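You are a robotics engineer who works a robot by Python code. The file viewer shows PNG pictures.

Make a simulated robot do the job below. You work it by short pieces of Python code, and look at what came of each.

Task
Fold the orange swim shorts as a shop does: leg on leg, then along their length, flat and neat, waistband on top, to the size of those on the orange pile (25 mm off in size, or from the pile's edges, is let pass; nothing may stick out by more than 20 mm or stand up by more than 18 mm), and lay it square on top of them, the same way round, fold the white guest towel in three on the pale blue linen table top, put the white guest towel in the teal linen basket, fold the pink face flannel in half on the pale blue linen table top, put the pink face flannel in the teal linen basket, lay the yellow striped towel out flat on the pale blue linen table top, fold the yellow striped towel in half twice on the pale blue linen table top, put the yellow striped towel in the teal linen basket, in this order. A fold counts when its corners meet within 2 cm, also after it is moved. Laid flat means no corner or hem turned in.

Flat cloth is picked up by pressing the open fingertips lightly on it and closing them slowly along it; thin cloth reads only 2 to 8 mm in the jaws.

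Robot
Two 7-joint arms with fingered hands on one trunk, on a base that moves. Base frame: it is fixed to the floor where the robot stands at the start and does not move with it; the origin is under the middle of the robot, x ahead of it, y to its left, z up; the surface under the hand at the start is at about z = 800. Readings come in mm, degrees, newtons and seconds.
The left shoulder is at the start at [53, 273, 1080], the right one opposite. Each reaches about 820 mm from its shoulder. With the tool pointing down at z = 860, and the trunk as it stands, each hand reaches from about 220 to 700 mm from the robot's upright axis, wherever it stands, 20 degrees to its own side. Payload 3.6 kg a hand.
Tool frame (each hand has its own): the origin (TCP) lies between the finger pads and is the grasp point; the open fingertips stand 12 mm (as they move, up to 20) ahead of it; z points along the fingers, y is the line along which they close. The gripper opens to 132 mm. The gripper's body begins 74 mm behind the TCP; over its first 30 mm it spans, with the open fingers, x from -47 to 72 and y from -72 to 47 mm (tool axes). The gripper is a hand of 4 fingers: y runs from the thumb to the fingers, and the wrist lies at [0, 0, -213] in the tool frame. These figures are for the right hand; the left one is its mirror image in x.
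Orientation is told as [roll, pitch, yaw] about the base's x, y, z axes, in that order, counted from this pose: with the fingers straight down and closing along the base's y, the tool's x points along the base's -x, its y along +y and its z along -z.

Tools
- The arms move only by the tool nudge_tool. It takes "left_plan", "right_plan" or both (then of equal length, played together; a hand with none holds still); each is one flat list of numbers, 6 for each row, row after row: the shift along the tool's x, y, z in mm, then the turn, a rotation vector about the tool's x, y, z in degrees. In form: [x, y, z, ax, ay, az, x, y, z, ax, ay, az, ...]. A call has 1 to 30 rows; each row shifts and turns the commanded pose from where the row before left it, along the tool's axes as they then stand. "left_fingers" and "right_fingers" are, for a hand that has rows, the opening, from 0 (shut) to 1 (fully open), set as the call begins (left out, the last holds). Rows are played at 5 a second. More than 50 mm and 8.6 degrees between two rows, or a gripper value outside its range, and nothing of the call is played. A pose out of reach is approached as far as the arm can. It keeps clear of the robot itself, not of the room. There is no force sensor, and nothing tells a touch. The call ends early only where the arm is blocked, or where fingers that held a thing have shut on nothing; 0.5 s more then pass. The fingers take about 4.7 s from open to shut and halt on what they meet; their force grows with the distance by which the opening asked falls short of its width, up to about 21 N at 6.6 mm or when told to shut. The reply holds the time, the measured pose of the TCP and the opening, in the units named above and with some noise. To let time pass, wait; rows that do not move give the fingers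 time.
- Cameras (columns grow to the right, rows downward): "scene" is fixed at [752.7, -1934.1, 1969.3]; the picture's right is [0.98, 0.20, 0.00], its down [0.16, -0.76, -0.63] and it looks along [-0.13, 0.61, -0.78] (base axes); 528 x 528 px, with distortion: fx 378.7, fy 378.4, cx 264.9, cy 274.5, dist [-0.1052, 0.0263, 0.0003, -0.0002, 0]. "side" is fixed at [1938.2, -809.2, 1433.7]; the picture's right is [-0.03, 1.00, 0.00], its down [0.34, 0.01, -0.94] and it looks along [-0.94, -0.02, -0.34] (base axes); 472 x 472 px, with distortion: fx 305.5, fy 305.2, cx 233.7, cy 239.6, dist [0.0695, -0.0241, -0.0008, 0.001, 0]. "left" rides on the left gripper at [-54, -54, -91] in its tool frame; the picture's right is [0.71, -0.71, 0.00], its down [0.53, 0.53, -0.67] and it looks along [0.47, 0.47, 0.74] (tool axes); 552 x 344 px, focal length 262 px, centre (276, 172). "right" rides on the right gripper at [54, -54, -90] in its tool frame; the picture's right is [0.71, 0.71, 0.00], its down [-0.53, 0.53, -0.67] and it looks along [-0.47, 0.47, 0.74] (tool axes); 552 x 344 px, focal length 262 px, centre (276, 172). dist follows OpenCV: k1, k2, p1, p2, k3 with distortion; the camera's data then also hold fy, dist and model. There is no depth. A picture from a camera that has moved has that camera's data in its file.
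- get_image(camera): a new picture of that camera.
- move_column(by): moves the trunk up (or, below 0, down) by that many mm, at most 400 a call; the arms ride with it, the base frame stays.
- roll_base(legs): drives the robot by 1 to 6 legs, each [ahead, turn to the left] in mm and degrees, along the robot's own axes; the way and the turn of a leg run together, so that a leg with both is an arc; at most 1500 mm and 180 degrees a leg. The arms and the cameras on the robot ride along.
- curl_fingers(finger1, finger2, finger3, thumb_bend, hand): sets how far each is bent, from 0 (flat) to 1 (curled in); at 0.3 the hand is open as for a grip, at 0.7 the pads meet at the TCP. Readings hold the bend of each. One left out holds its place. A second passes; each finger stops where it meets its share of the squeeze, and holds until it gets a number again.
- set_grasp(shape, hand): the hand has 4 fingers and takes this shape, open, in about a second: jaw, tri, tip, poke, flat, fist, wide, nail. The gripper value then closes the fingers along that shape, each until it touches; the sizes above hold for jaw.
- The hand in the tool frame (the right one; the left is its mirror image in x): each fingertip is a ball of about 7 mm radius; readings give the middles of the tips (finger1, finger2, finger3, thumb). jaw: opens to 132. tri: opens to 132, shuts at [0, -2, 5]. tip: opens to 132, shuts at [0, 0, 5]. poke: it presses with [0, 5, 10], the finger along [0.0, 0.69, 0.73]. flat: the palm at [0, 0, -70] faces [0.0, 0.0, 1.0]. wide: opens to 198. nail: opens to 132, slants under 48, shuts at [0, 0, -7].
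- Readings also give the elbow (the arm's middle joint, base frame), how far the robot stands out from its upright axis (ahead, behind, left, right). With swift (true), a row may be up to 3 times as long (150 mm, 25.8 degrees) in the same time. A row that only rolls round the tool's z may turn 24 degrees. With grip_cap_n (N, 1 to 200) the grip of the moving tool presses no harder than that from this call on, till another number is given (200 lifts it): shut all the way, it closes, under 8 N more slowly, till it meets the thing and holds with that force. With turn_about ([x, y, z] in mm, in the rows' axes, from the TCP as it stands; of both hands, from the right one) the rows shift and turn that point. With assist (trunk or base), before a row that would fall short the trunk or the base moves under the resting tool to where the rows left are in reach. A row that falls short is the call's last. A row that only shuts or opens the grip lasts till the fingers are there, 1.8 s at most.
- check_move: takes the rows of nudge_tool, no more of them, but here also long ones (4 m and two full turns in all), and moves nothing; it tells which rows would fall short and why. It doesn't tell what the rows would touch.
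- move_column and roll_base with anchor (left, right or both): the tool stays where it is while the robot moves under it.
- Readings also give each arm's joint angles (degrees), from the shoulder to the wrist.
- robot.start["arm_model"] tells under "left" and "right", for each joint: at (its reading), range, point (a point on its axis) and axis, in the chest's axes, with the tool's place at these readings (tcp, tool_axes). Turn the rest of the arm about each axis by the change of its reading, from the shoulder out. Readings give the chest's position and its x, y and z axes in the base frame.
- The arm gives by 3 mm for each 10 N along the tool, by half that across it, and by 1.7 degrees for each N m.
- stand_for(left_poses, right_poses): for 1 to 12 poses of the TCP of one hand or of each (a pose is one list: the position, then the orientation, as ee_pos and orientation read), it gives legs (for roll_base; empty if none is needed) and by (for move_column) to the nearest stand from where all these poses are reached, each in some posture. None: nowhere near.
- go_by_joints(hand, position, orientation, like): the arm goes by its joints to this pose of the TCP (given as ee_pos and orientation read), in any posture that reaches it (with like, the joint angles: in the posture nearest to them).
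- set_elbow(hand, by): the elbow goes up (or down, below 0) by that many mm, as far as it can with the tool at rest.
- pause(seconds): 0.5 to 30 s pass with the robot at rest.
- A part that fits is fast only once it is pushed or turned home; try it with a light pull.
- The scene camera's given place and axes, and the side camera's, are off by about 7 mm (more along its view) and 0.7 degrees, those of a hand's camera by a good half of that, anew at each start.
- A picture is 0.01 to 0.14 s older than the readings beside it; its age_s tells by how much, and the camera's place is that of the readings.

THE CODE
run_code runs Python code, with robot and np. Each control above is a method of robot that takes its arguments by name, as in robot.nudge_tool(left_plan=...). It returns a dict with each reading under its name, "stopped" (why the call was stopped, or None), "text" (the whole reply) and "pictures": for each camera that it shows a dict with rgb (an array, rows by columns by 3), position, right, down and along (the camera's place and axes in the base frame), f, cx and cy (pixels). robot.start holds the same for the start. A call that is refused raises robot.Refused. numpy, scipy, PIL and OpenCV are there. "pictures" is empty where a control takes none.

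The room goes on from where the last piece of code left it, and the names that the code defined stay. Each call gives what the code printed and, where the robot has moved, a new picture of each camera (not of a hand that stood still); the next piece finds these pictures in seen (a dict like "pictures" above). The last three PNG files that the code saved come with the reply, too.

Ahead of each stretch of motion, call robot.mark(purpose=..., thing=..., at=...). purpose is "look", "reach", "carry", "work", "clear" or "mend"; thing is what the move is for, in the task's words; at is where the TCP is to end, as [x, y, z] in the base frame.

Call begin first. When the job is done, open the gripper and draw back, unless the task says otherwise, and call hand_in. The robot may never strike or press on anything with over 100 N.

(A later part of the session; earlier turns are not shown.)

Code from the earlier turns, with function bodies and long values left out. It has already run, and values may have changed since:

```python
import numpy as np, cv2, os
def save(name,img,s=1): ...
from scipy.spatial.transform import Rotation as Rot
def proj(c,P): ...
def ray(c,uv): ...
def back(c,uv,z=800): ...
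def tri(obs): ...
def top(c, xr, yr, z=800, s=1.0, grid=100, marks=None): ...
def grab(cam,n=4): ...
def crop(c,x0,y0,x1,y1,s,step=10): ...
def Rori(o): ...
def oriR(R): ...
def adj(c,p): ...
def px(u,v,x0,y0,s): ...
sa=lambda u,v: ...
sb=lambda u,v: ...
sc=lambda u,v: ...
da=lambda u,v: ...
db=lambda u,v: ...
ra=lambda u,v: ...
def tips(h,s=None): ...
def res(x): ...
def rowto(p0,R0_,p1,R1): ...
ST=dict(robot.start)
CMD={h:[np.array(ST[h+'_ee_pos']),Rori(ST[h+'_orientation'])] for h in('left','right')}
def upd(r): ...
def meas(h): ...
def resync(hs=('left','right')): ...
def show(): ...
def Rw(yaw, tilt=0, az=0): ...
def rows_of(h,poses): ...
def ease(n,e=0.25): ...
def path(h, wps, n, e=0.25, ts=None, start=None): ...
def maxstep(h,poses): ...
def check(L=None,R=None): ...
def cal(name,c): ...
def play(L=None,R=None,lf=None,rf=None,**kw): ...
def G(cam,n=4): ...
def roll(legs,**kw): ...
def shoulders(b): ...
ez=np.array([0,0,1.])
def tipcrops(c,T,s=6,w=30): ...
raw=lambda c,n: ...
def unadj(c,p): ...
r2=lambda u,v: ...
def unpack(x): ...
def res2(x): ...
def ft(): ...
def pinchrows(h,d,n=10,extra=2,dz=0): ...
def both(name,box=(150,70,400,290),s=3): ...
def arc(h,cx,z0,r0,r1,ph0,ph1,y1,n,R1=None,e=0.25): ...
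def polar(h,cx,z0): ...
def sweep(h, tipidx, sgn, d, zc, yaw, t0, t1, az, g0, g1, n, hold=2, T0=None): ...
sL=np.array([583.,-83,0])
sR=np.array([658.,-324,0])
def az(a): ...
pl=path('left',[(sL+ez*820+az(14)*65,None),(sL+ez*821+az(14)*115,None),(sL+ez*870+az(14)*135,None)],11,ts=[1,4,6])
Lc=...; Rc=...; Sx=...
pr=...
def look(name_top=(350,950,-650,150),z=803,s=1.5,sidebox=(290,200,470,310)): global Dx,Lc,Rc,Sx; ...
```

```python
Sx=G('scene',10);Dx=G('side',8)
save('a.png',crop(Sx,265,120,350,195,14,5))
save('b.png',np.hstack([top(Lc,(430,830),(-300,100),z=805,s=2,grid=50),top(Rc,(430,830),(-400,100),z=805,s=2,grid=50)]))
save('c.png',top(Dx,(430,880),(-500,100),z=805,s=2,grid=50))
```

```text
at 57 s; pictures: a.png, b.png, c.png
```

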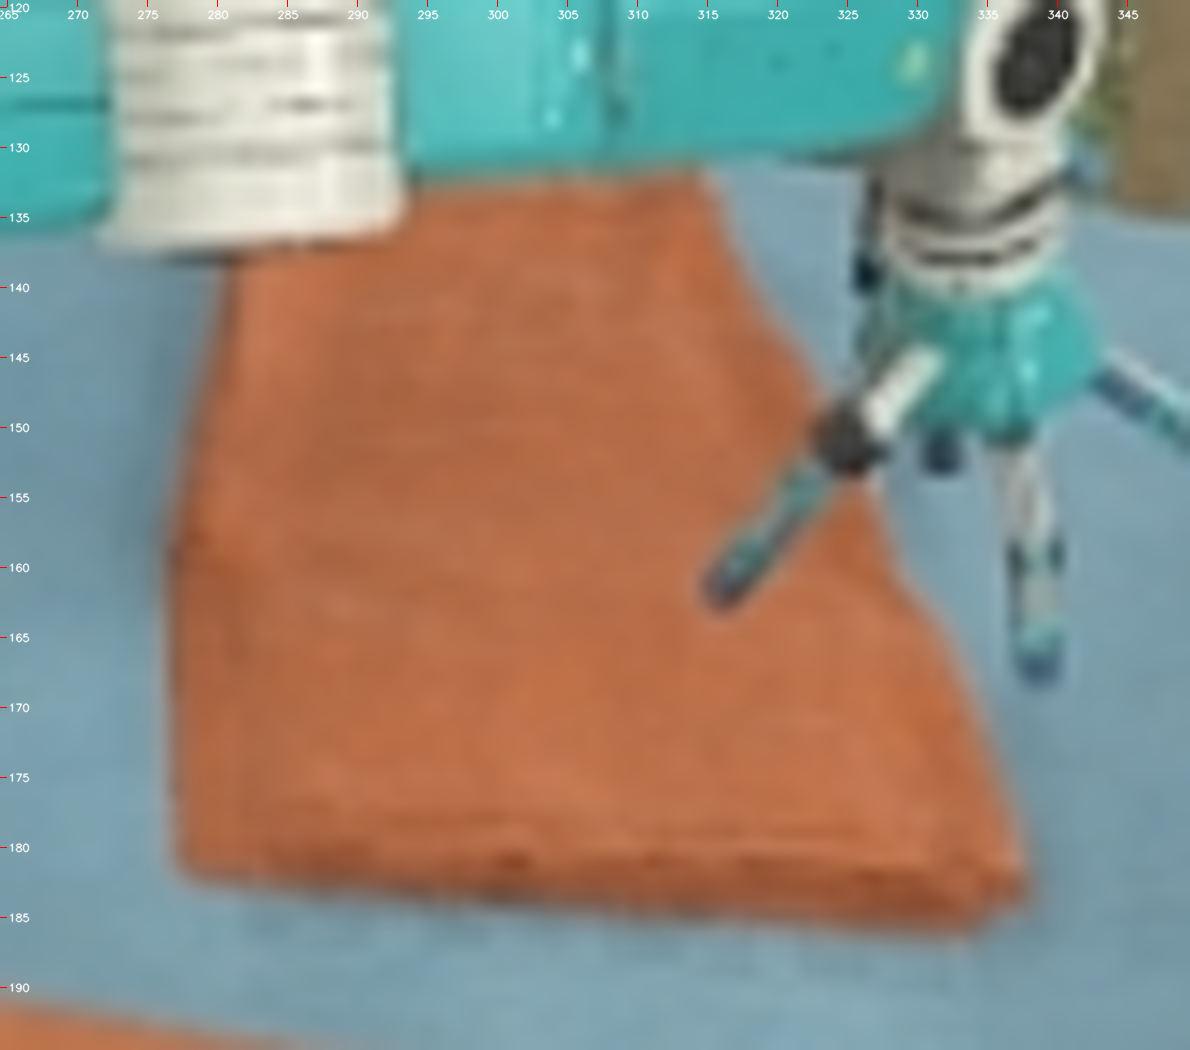

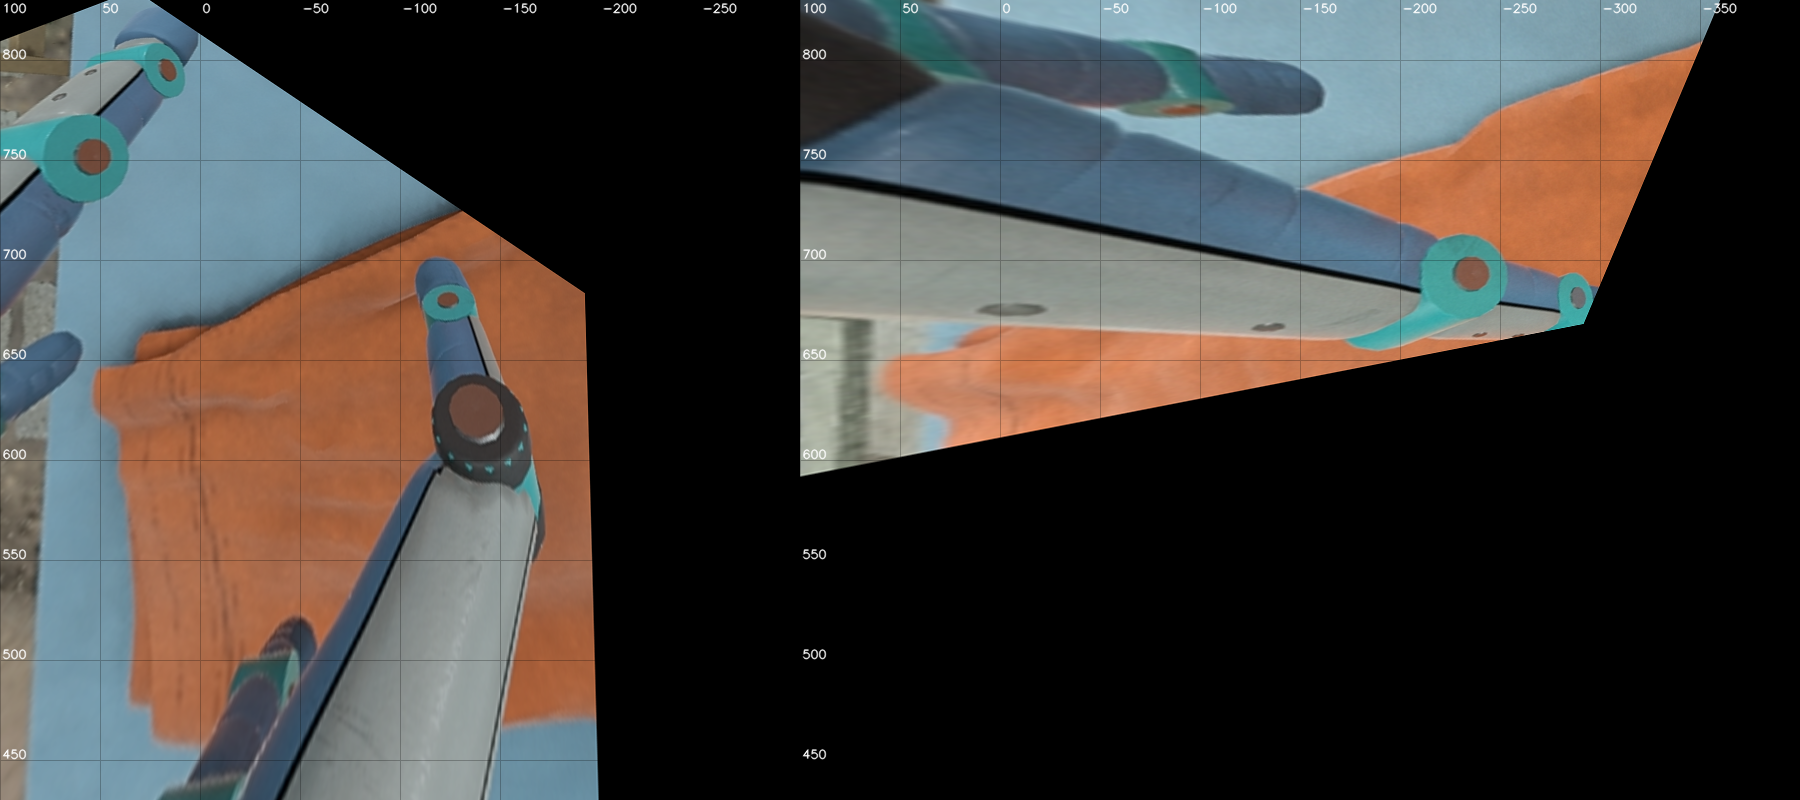

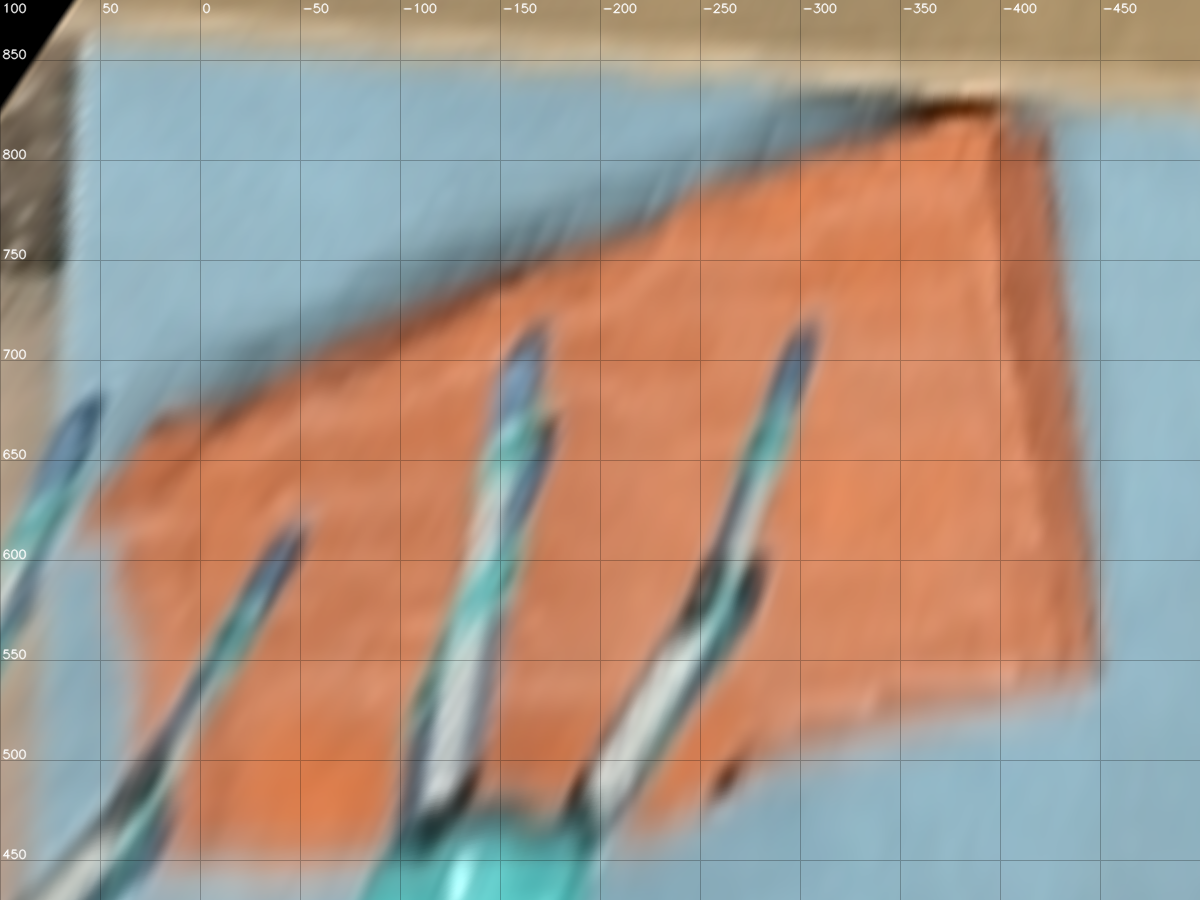

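```python
cL=np.array([655.,-65,0]);cR=np.array([738.,-302,0])
pl=path('left',[(cL+ez*840+[8,2,0],Rw(18)),(cL+ez*814.5,Rw(20))],8);pr=path('right',[(cR+ez*840+[8,2,0],Rw(15,2,18)),(cR+ez*815.5,Rw(14))],8)
def rotabout(h,c,a,n,dz=0):
    p,R=CMD[h];c=np.array([c[0],c[1],0]);out=[]
    for u in ease(n):
        Q=Rot.from_euler('z',a*u,degrees=True).as_matrix();out.append((Q@(p-c)+c+ez*dz*u,Q@R))
    return out
if check(pl,pr):
    play(pl,pr);show();ft()
    play(rotabout('left',(470,-230),-4.5,5),rotabout('right',(470,-230),-4.5,5));show();ft();look()
```

```text
left n 8 max step (np.float64(14.5), np.float64(1.4))
right n 8 max step (np.float64(12.4), np.float64(2.3))
every row is in reach
left 
left [654.0, -64.6, 813.9] [0.1, 0.0, 19.8] err [-1.   0.4 -0.6] w 110.3 q [105.7, 35.8, -103.4, 79.0, -69.9, 67.1, -18.5] elb [430.0, 126.0, 1140.0]
right [736.8, -303.4, 815.4] [-0.1, 0.4, 14.3] err [-1.2 -1.4 -0.1] w 107.9 q [104.3, 31.8, -106.2, 60.9, 116.7, -70.1, -55.3] elb [503.0, -497.1, 1126.1]
t 59.7 base [109.0, -235.9, 6.2] chest [157.3, -227.9, 1049.1] [-326.0, 350.0]
left [[-90.0, -0.1, -4.2], [0.1, 62.4, 4.8], [90.2, 0.1, -4.3], [-0.7, -60.9, 3.8]] [0.11, 0.37, 0.11, 0.37] tip z [811.1 802.2 811.2 803. ]
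right [[95.6, 0.1, -9.3], [-0.6, 61.3, 5.1], [-95.6, 0.1, -8.8], [-0.4, -61.7, 5.3]] [0.05, 0.37, 0.06, 0.37] tip z [818.4 803.2 816.5 803.2]
left [667.1, -78.8, 813.5] [0.1, 0.0, 15.5] err [-0.3  1.2 -1. ] w 110.9 q [105.0, 32.2, -102.2, 73.4, -69.4, 68.9, -24.4] elb [436.1, 108.1, 1132.0]
right [730.6, -323.7, 815.5] [-0.1, 0.2, 9.6] err [-0.9 -0.9  0. ] w 109.1 q [104.7, 36.2, -106.8, 66.8, 115.6, -68.4, -49.5] elb [501.1, -519.9, 1132.9]
t 61.4 base [109.0, -235.9, 6.2] chest [157.4, -227.8, 1049.1] [-326.0, 350.0]
left [[-90.0, -0.1, -4.2], [-0.1, 62.1, 5.8], [90.2, 0.1, -4.3], [-0.5, -61.9, 5.8]] [0.11, 0.37, 0.11, 0.37] tip z [810.7 800.8 810.8 800.6]
right [[95.6, 0.1, -9.3], [0.5, 60.5, 5.3], [-95.6, 0.1, -8.8], [-0.4, -61.7, 5.3]] [0.05, 0.37, 0.05, 0.37] tip z [818.1 803.1 817.  803.3]
at 62 s; pictures: scene, right, left, side, a.png, c.png, b.png
```

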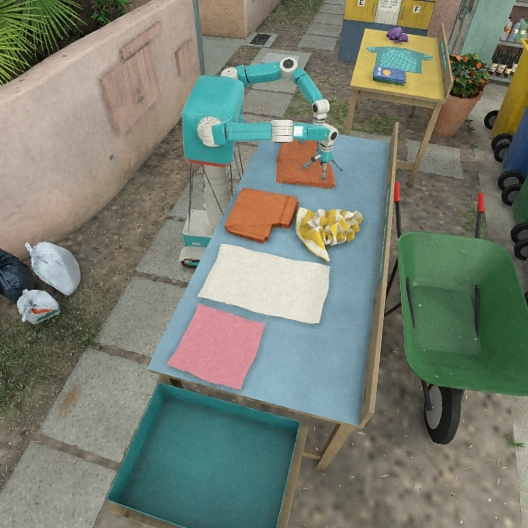

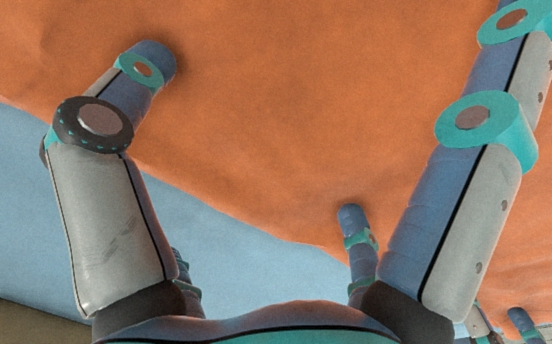

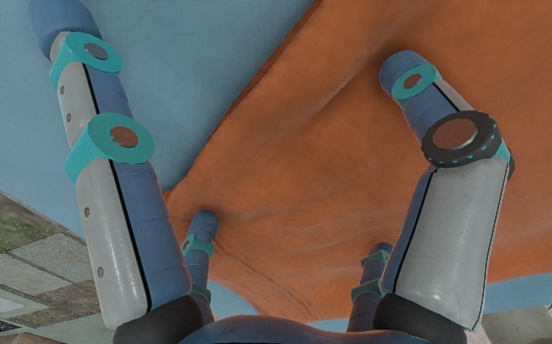

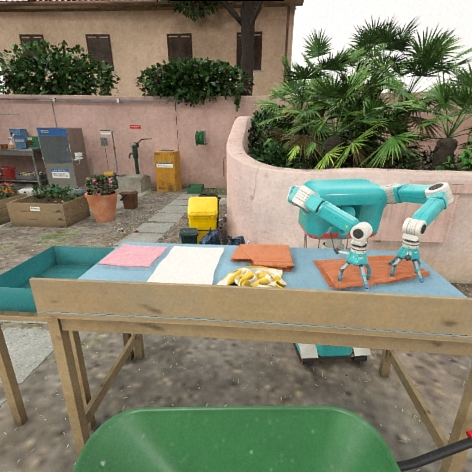

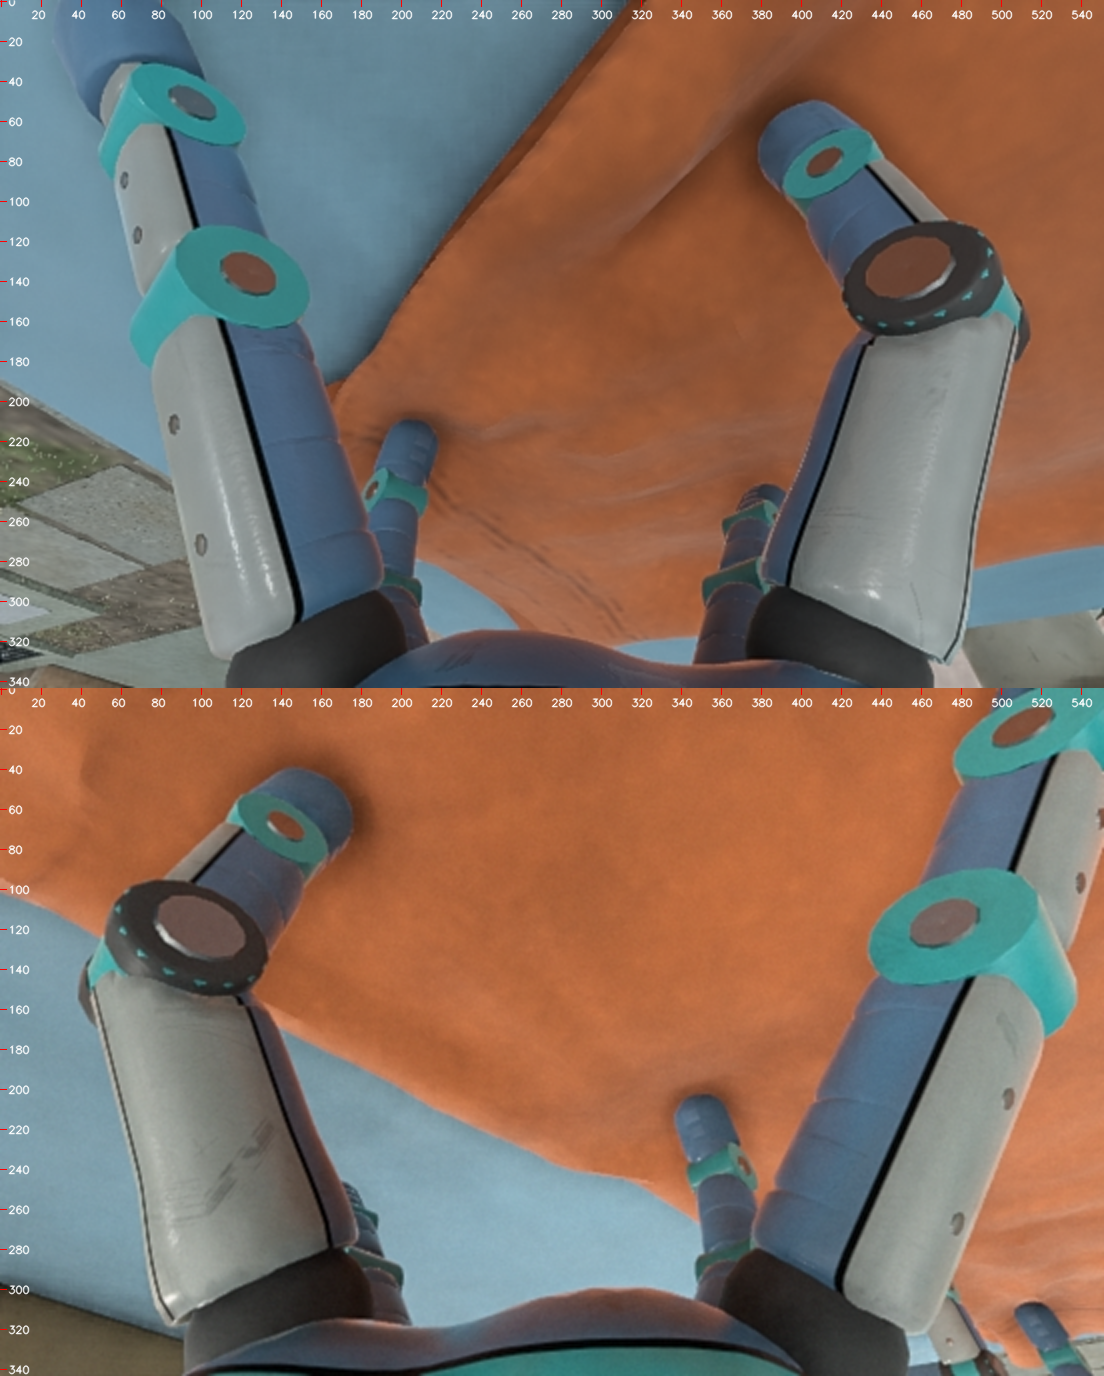

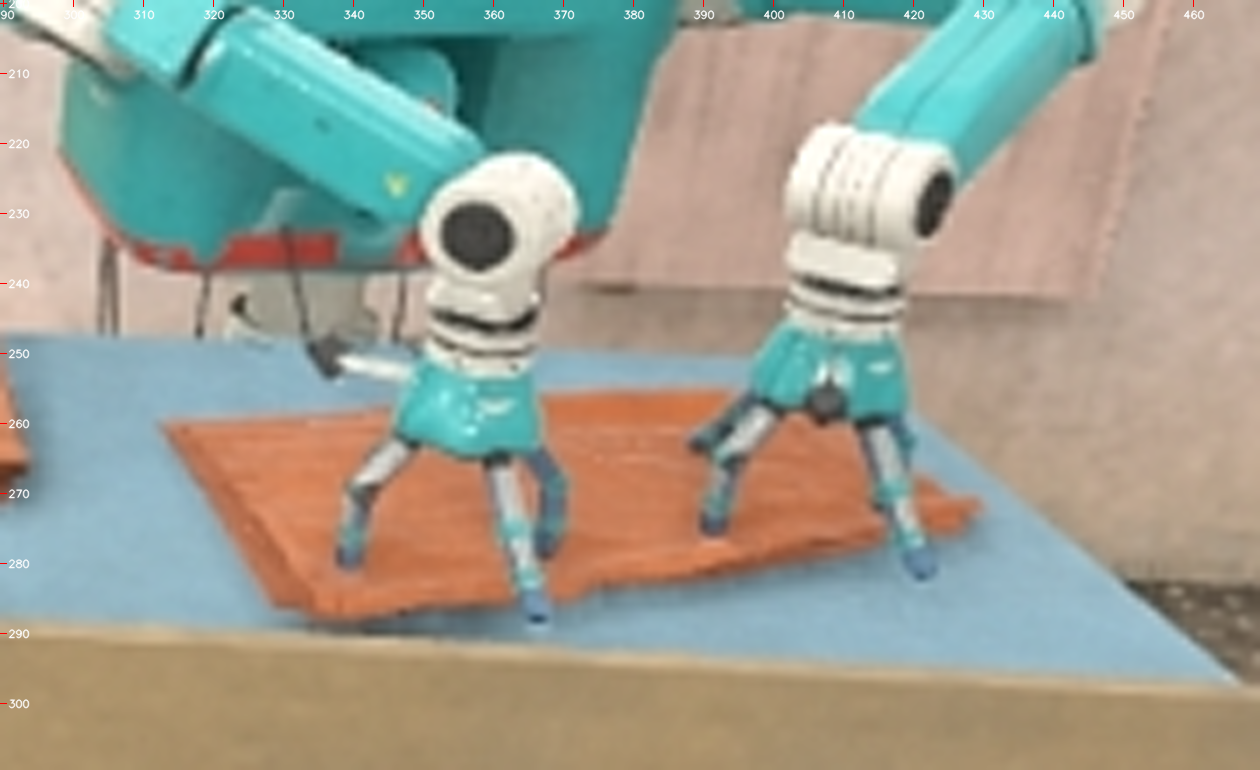

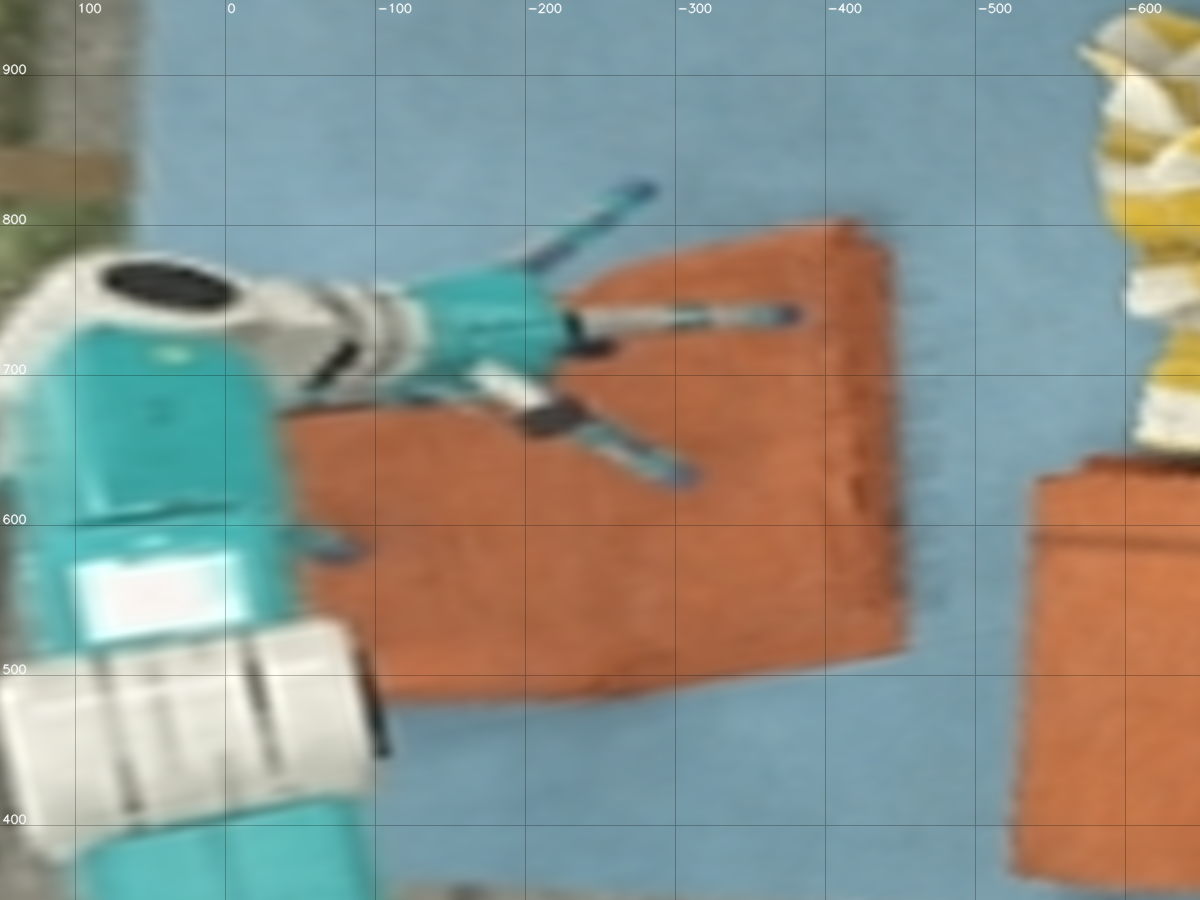

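```python
pl=path('left',[(CMD['left'][0]+ez*35,None),([600,-130,960],Rw(60))],12);pr=path('right',[(CMD['right'][0]+ez*35,None),([615,-470,960],Rw(0))],12)
if check(pl,pr):
    play(pl,pr,lf=0.4,rf=0.6);show();look()
    save('b.png',np.hstack([top(Lc,(430,830),(-500,100),z=805,s=1.5,grid=50),top(Rc,(430,830),(-500,100),z=805,s=1.5,grid=50)]))
    save('c.png',top(Sx,(430,830),(-500,100),z=805,s=2,grid=50))
```

```text
left n 12 max step (np.float64(18.9), np.float64(5.0))
right n 12 max step (np.float64(34.0), np.float64(1.1))
every row is in reach
left 
left [599.2, -129.2, 958.6] [0.0, -0.1, 59.9] err [-0.8  0.8 -1.4] w 51.6 q [124.6, 36.7, -101.2, 86.7, -56.4, 75.1, 29.4] elb [395.0, 96.9, 1239.0]
right [614.6, -471.8, 958.9] [0.1, 0.2, 0.3] err [-0.4 -1.8 -1.1] w 79.3 q [121.6, 75.8, -106.5, 107.8, 115.6, -78.5, -35.8] elb [390.1, -693.1, 1223.0]
t 65.0 base [109.0, -235.9, 6.2] chest [157.3, -228.2, 1050.1] [-326.0, 350.0]
at 65 s; pictures: scene, right, left, side, a.png, b.png, c.png
```

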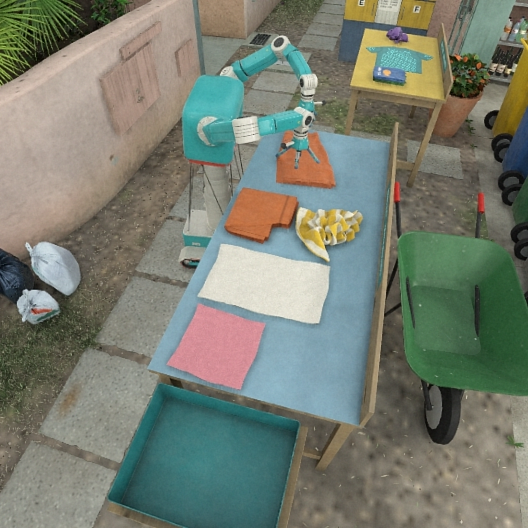

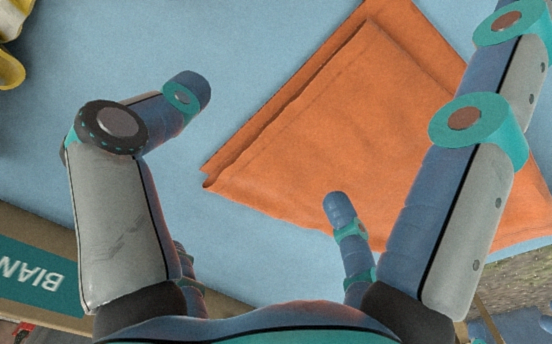

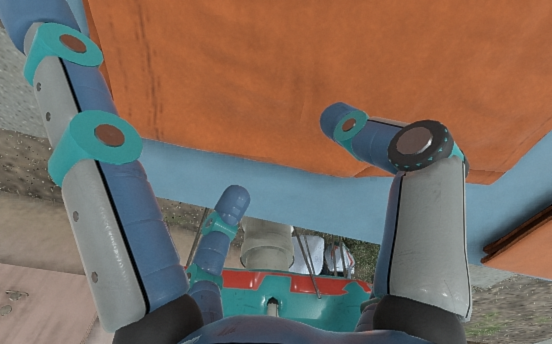

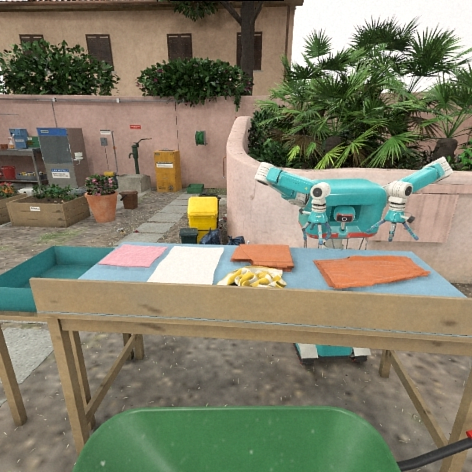

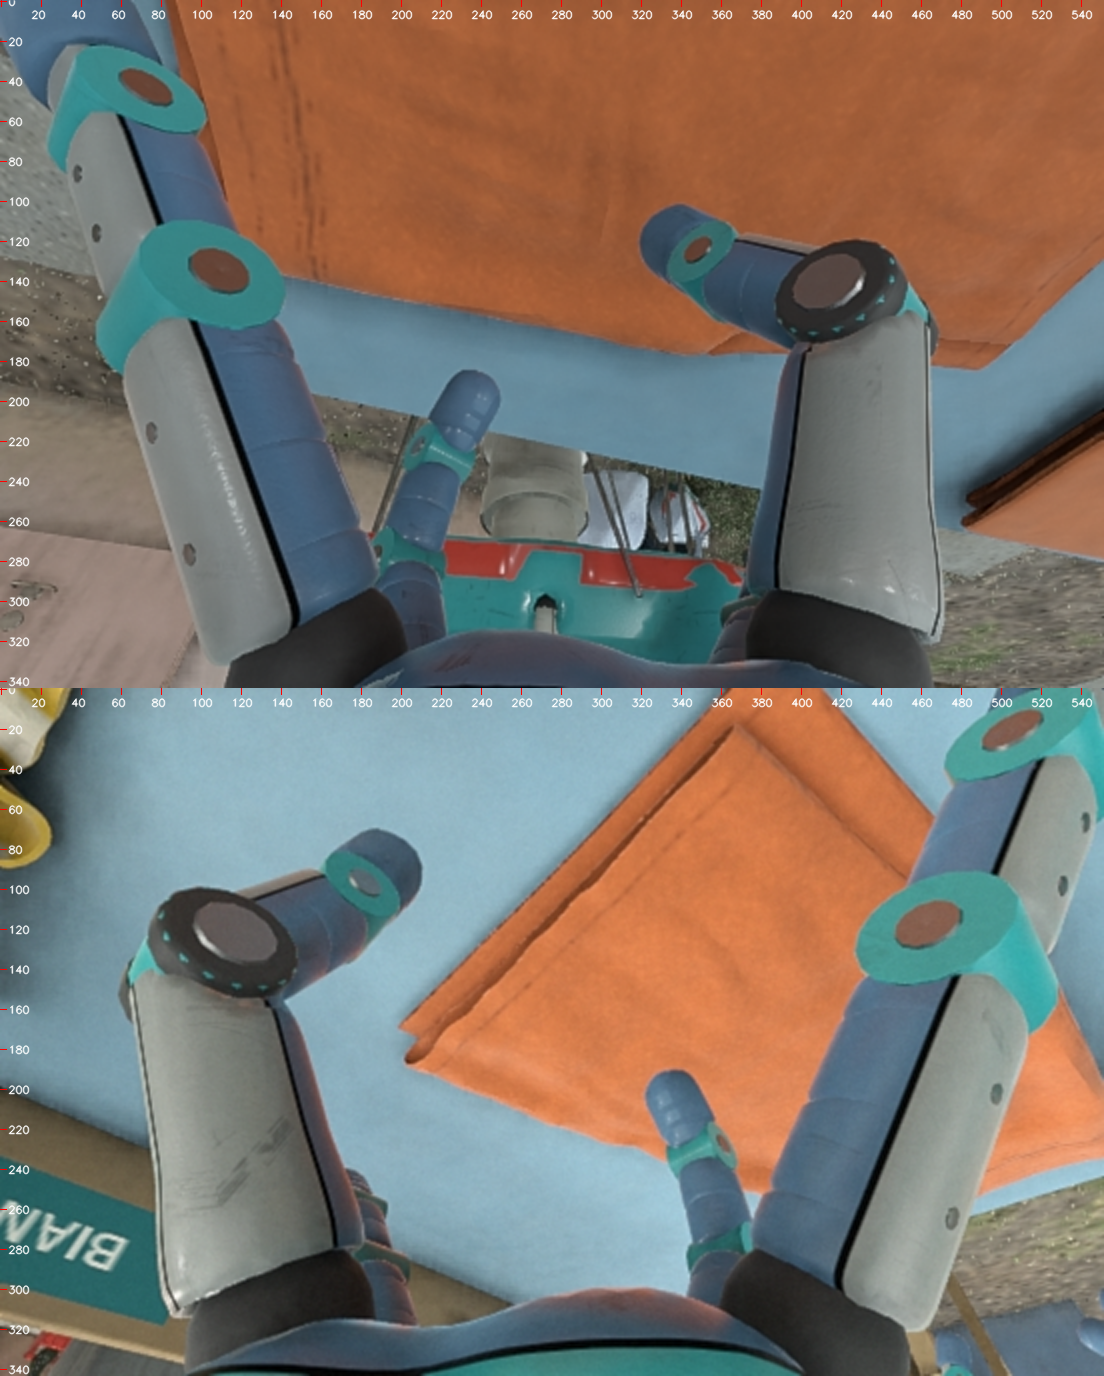

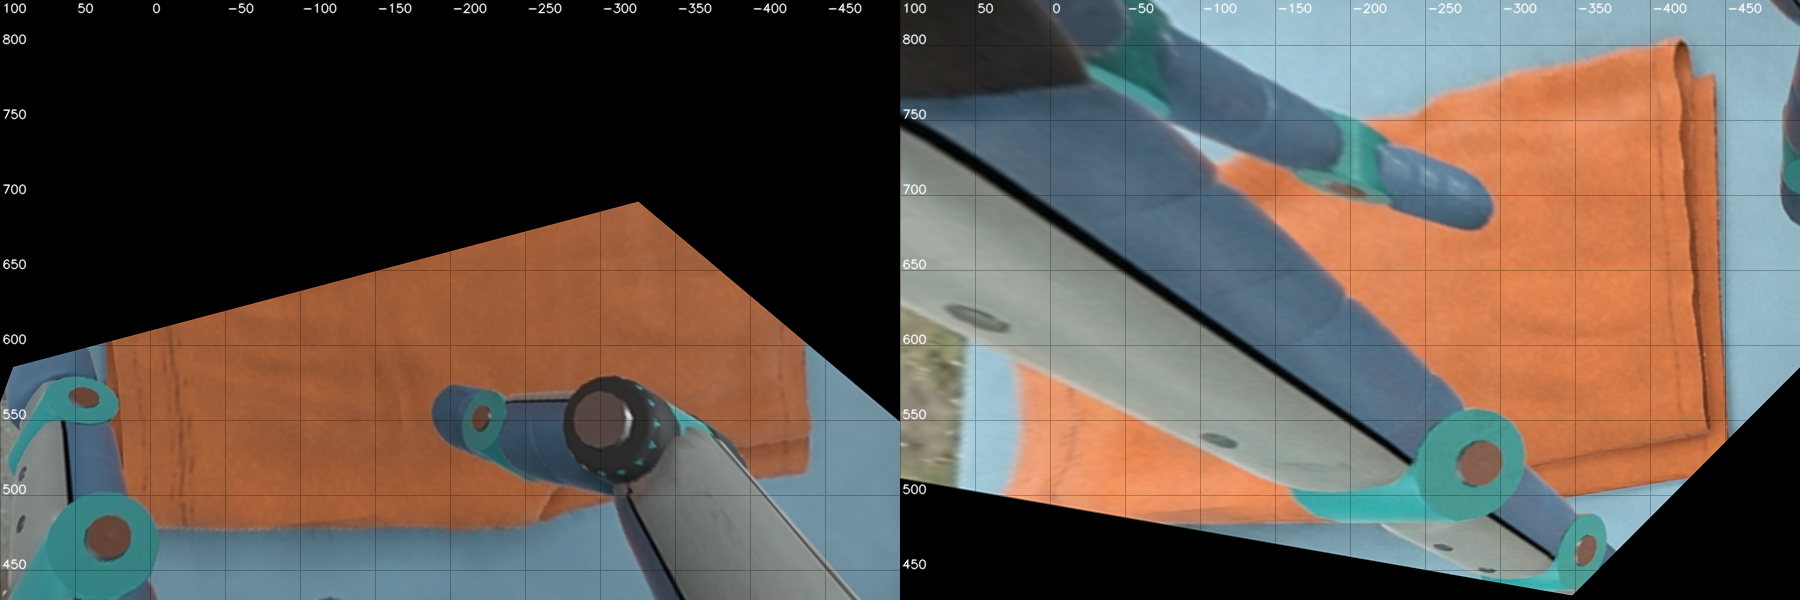

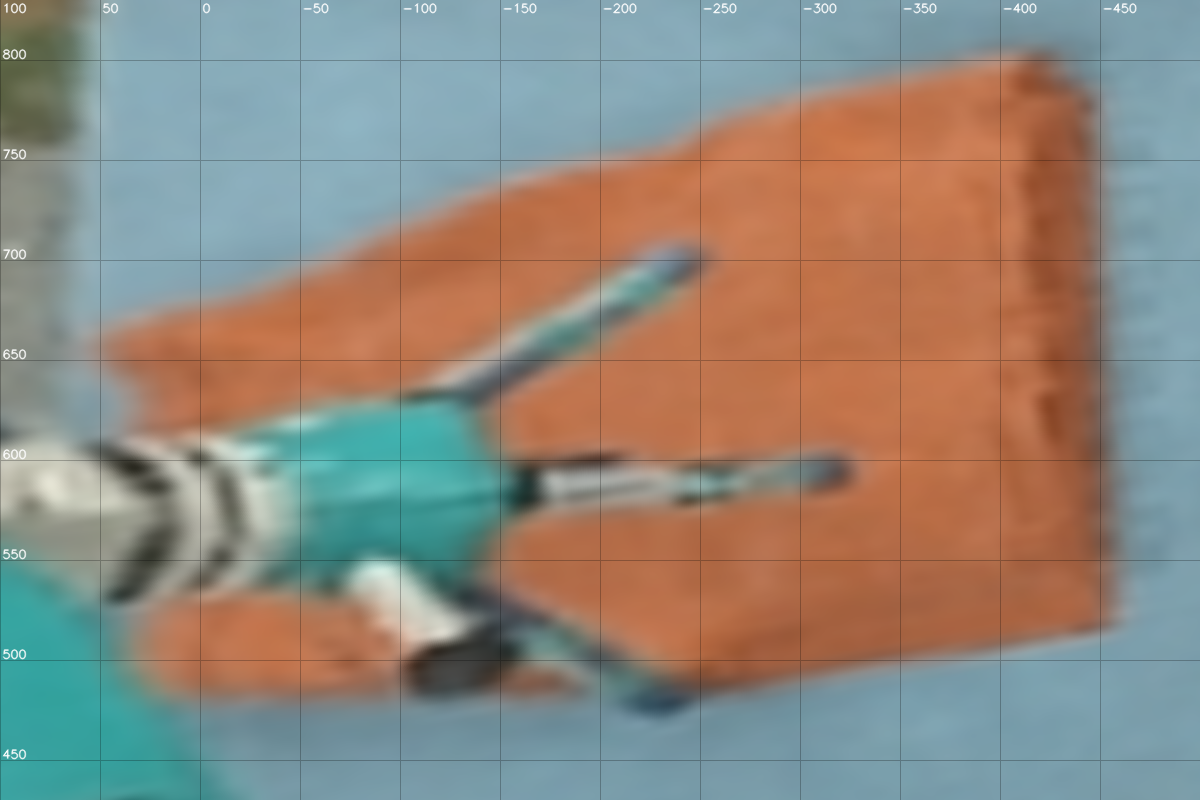

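```python
def tcp_for(P,R,local):return np.asarray(P,float)-R@np.asarray(local,float)
RpL=Rw(0,25,-90);RpR=Rw(25)
tL=np.array([558.,-420,0]);tR=np.array([772.,-438,0])
PLp=lambda z,d=(0,0,0):(tcp_for(tL+ez*(z+7)+d,RpL,[0,22,5]),RpL)
PRp=lambda z:(tcp_for(tR+ez*(z+7),RpR,[0,22,5]),RpR)
pl=path('left',[PLp(870,(0,30,0)),PLp(812)],14);pr=path('right',[PRp(870),PRp(812)],14)
if check(pl,pr):
    play(pl,pr,lf=30/132,rf=30/132);show();ft();look()
    save('b.png',np.hstack([top(Lc,(480,640),(-520,-340),z=804,s=4,grid=20,marks=[tips('left',ST)[1]]),top(Rc,(690,850),(-520,-340),z=802,s=4,grid=20,marks=[tips('right',ST)[1]])]))
```

```text
left n 14 max step (np.float64(34.3), np.float64(6.4))
right n 14 max step (np.float64(27.6), np.float64(2.7))
left hand would fall short: row 12, 13, 14 (row 12: the arm would meet the robot's body; short by 27.0 mm and 0.0 degrees; no clear posture reaches the last pose from here; it does with the base 100.0 mm ahead and 0.0 to the left and the trunk moved by -300.0; it does with the tool turned by [-15.0, 0.0, 0.0] degrees about the base axes; with assist the robot looks for a place from which the rows are in reach)
left fingertips at the last pose, as now bent (base frame): [[652.0, -434.0, 839.0], [557.0, -409.0, 813.0], [461.0, -433.0, 839.0], [557.0, -469.0, 840.0]]
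right fingertips at the last pose, as now bent (base frame): [[694.0, -500.0, 832.0], [762.0, -418.0, 818.0], [864.0, -421.0, 830.0], [801.0, -501.0, 818.0]]
at 65 s; pictures: scene, side
```

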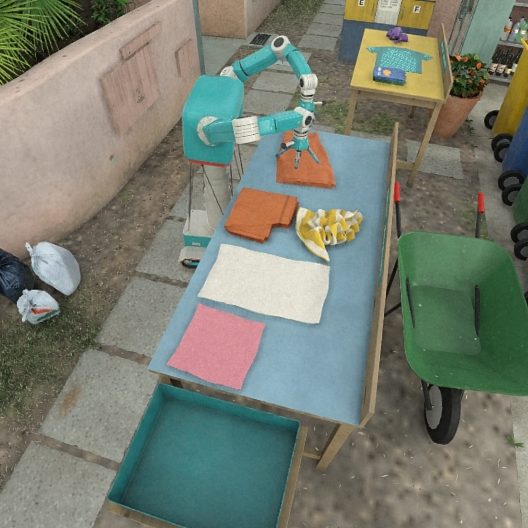

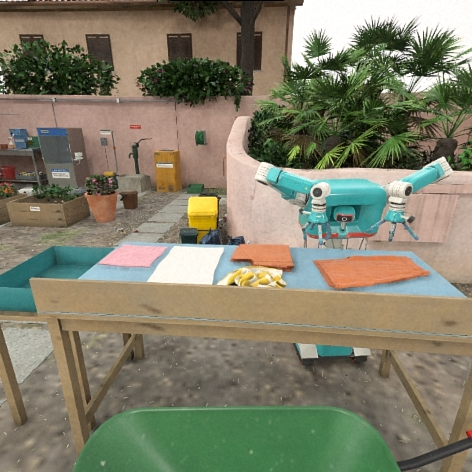

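```python
for tilt,azm,yaw in((35,-90,0),(45,-90,0),(40,-80,10),(45,-100,-10),(55,-90,0)):
    RpL=Rw(yaw,tilt,azm)
    pl=path('left',[PLp(870,(0,30,0)),PLp(812),PLp(802),PLp(802,(-22,-5,0))],16)
    print(tilt,azm,yaw);check(pl,None)
```

```text
35 -90 0
left n 16 max step (np.float64(32.9), np.float64(6.4))
every row is in reach
left 
45 -90 0
left n 16 max step (np.float64(32.5), np.float64(6.8))
every row is in reach
left 
40 -80 10
left n 16 max step (np.float64(32.3), np.float64(6.0))
every row is in reach
left 
45 -100 -10
left n 16 max step (np.float64(36.1), np.float64(7.4))
every row is in reach
left 
55 -90 0
left n 16 max step (np.float64(35.3), np.float64(7.2))
every row is in reach
left
at 65 s; pictures: scene, side
```

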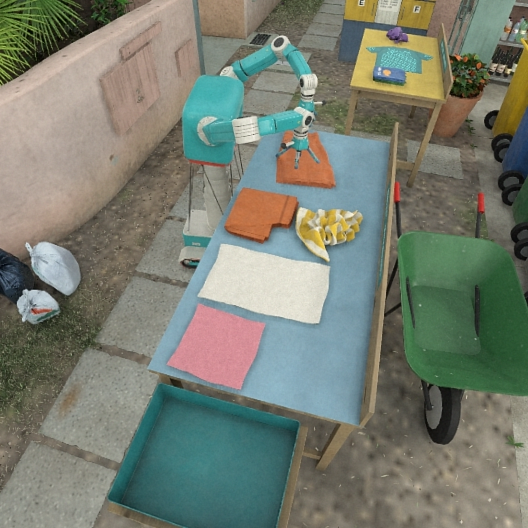

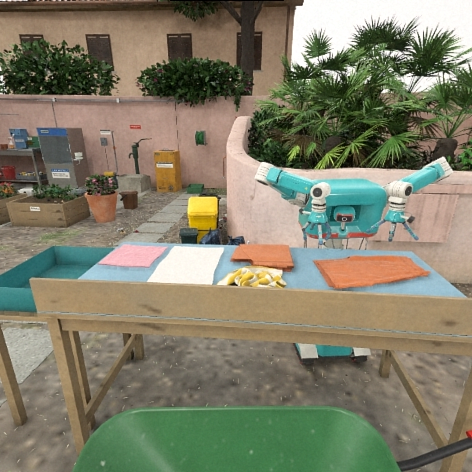

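```python
RpL=Rw(0,35,-90)
pl=path('left',[PLp(870,(0,30,0)),PLp(813)],15);pr=path('right',[PRp(870),PRp(813)],15)
if check(pl,pr):
    play(pl,pr,lf=30/132,rf=30/132);show();ft();look()
    save('b.png',np.hstack([top(Lc,(480,640),(-520,-340),z=804,s=4,grid=20,marks=[tips('left',ST)[1]]),top(Rc,(690,850),(-520,-340),z=802,s=4,grid=20,marks=[tips('right',ST)[1]])]))
```

```text
left n 15 max step (np.float64(30.6), np.float64(6.3))
right n 15 max step (np.float64(25.2), np.float64(2.5))
every row is in reach
left 
left [557.3, -434.0, 835.4] [-34.9, 0.3, -0.3] err [-0.7  1.2 -1.3] w 30.1 q [103.5, 1.8, -87.5, 65.9, -70.1, 42.9, -19.2] elb [434.0, -47.9, 1082.9]
right [781.3, -459.6, 824.3] [0.1, 0.4, 25.0] err [ 0.  -1.7 -0.7] w 29.1 q [97.9, 46.8, -102.4, 56.6, 113.6, -74.1, -84.2] elb [493.1, -584.0, 1117.2]
t 69.2 base [109.0, -235.9, 6.2] chest [157.5, -228.0, 1051.3] [-326.0, 350.0]
left [[-91.2, 0.1, -4.9], [0.4, 22.1, 4.7], [90.2, 0.4, -4.0], [0.8, -22.3, 5.5]] [0.09, 0.61, 0.11, 0.61] tip z [831.9 811.9 831.9 836.7]
right [[95.6, 0.1, -9.3], [-0.7, 22.0, 6.4], [-96.2, 0.3, -8.2], [-0.5, -22.2, 4.8]] [0.05, 0.61, 0.06, 0.61] tip z [827.3 810.9 824.8 812.5]
at 69 s; pictures: scene, right, left, side, a.png, c.png, b.png
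```

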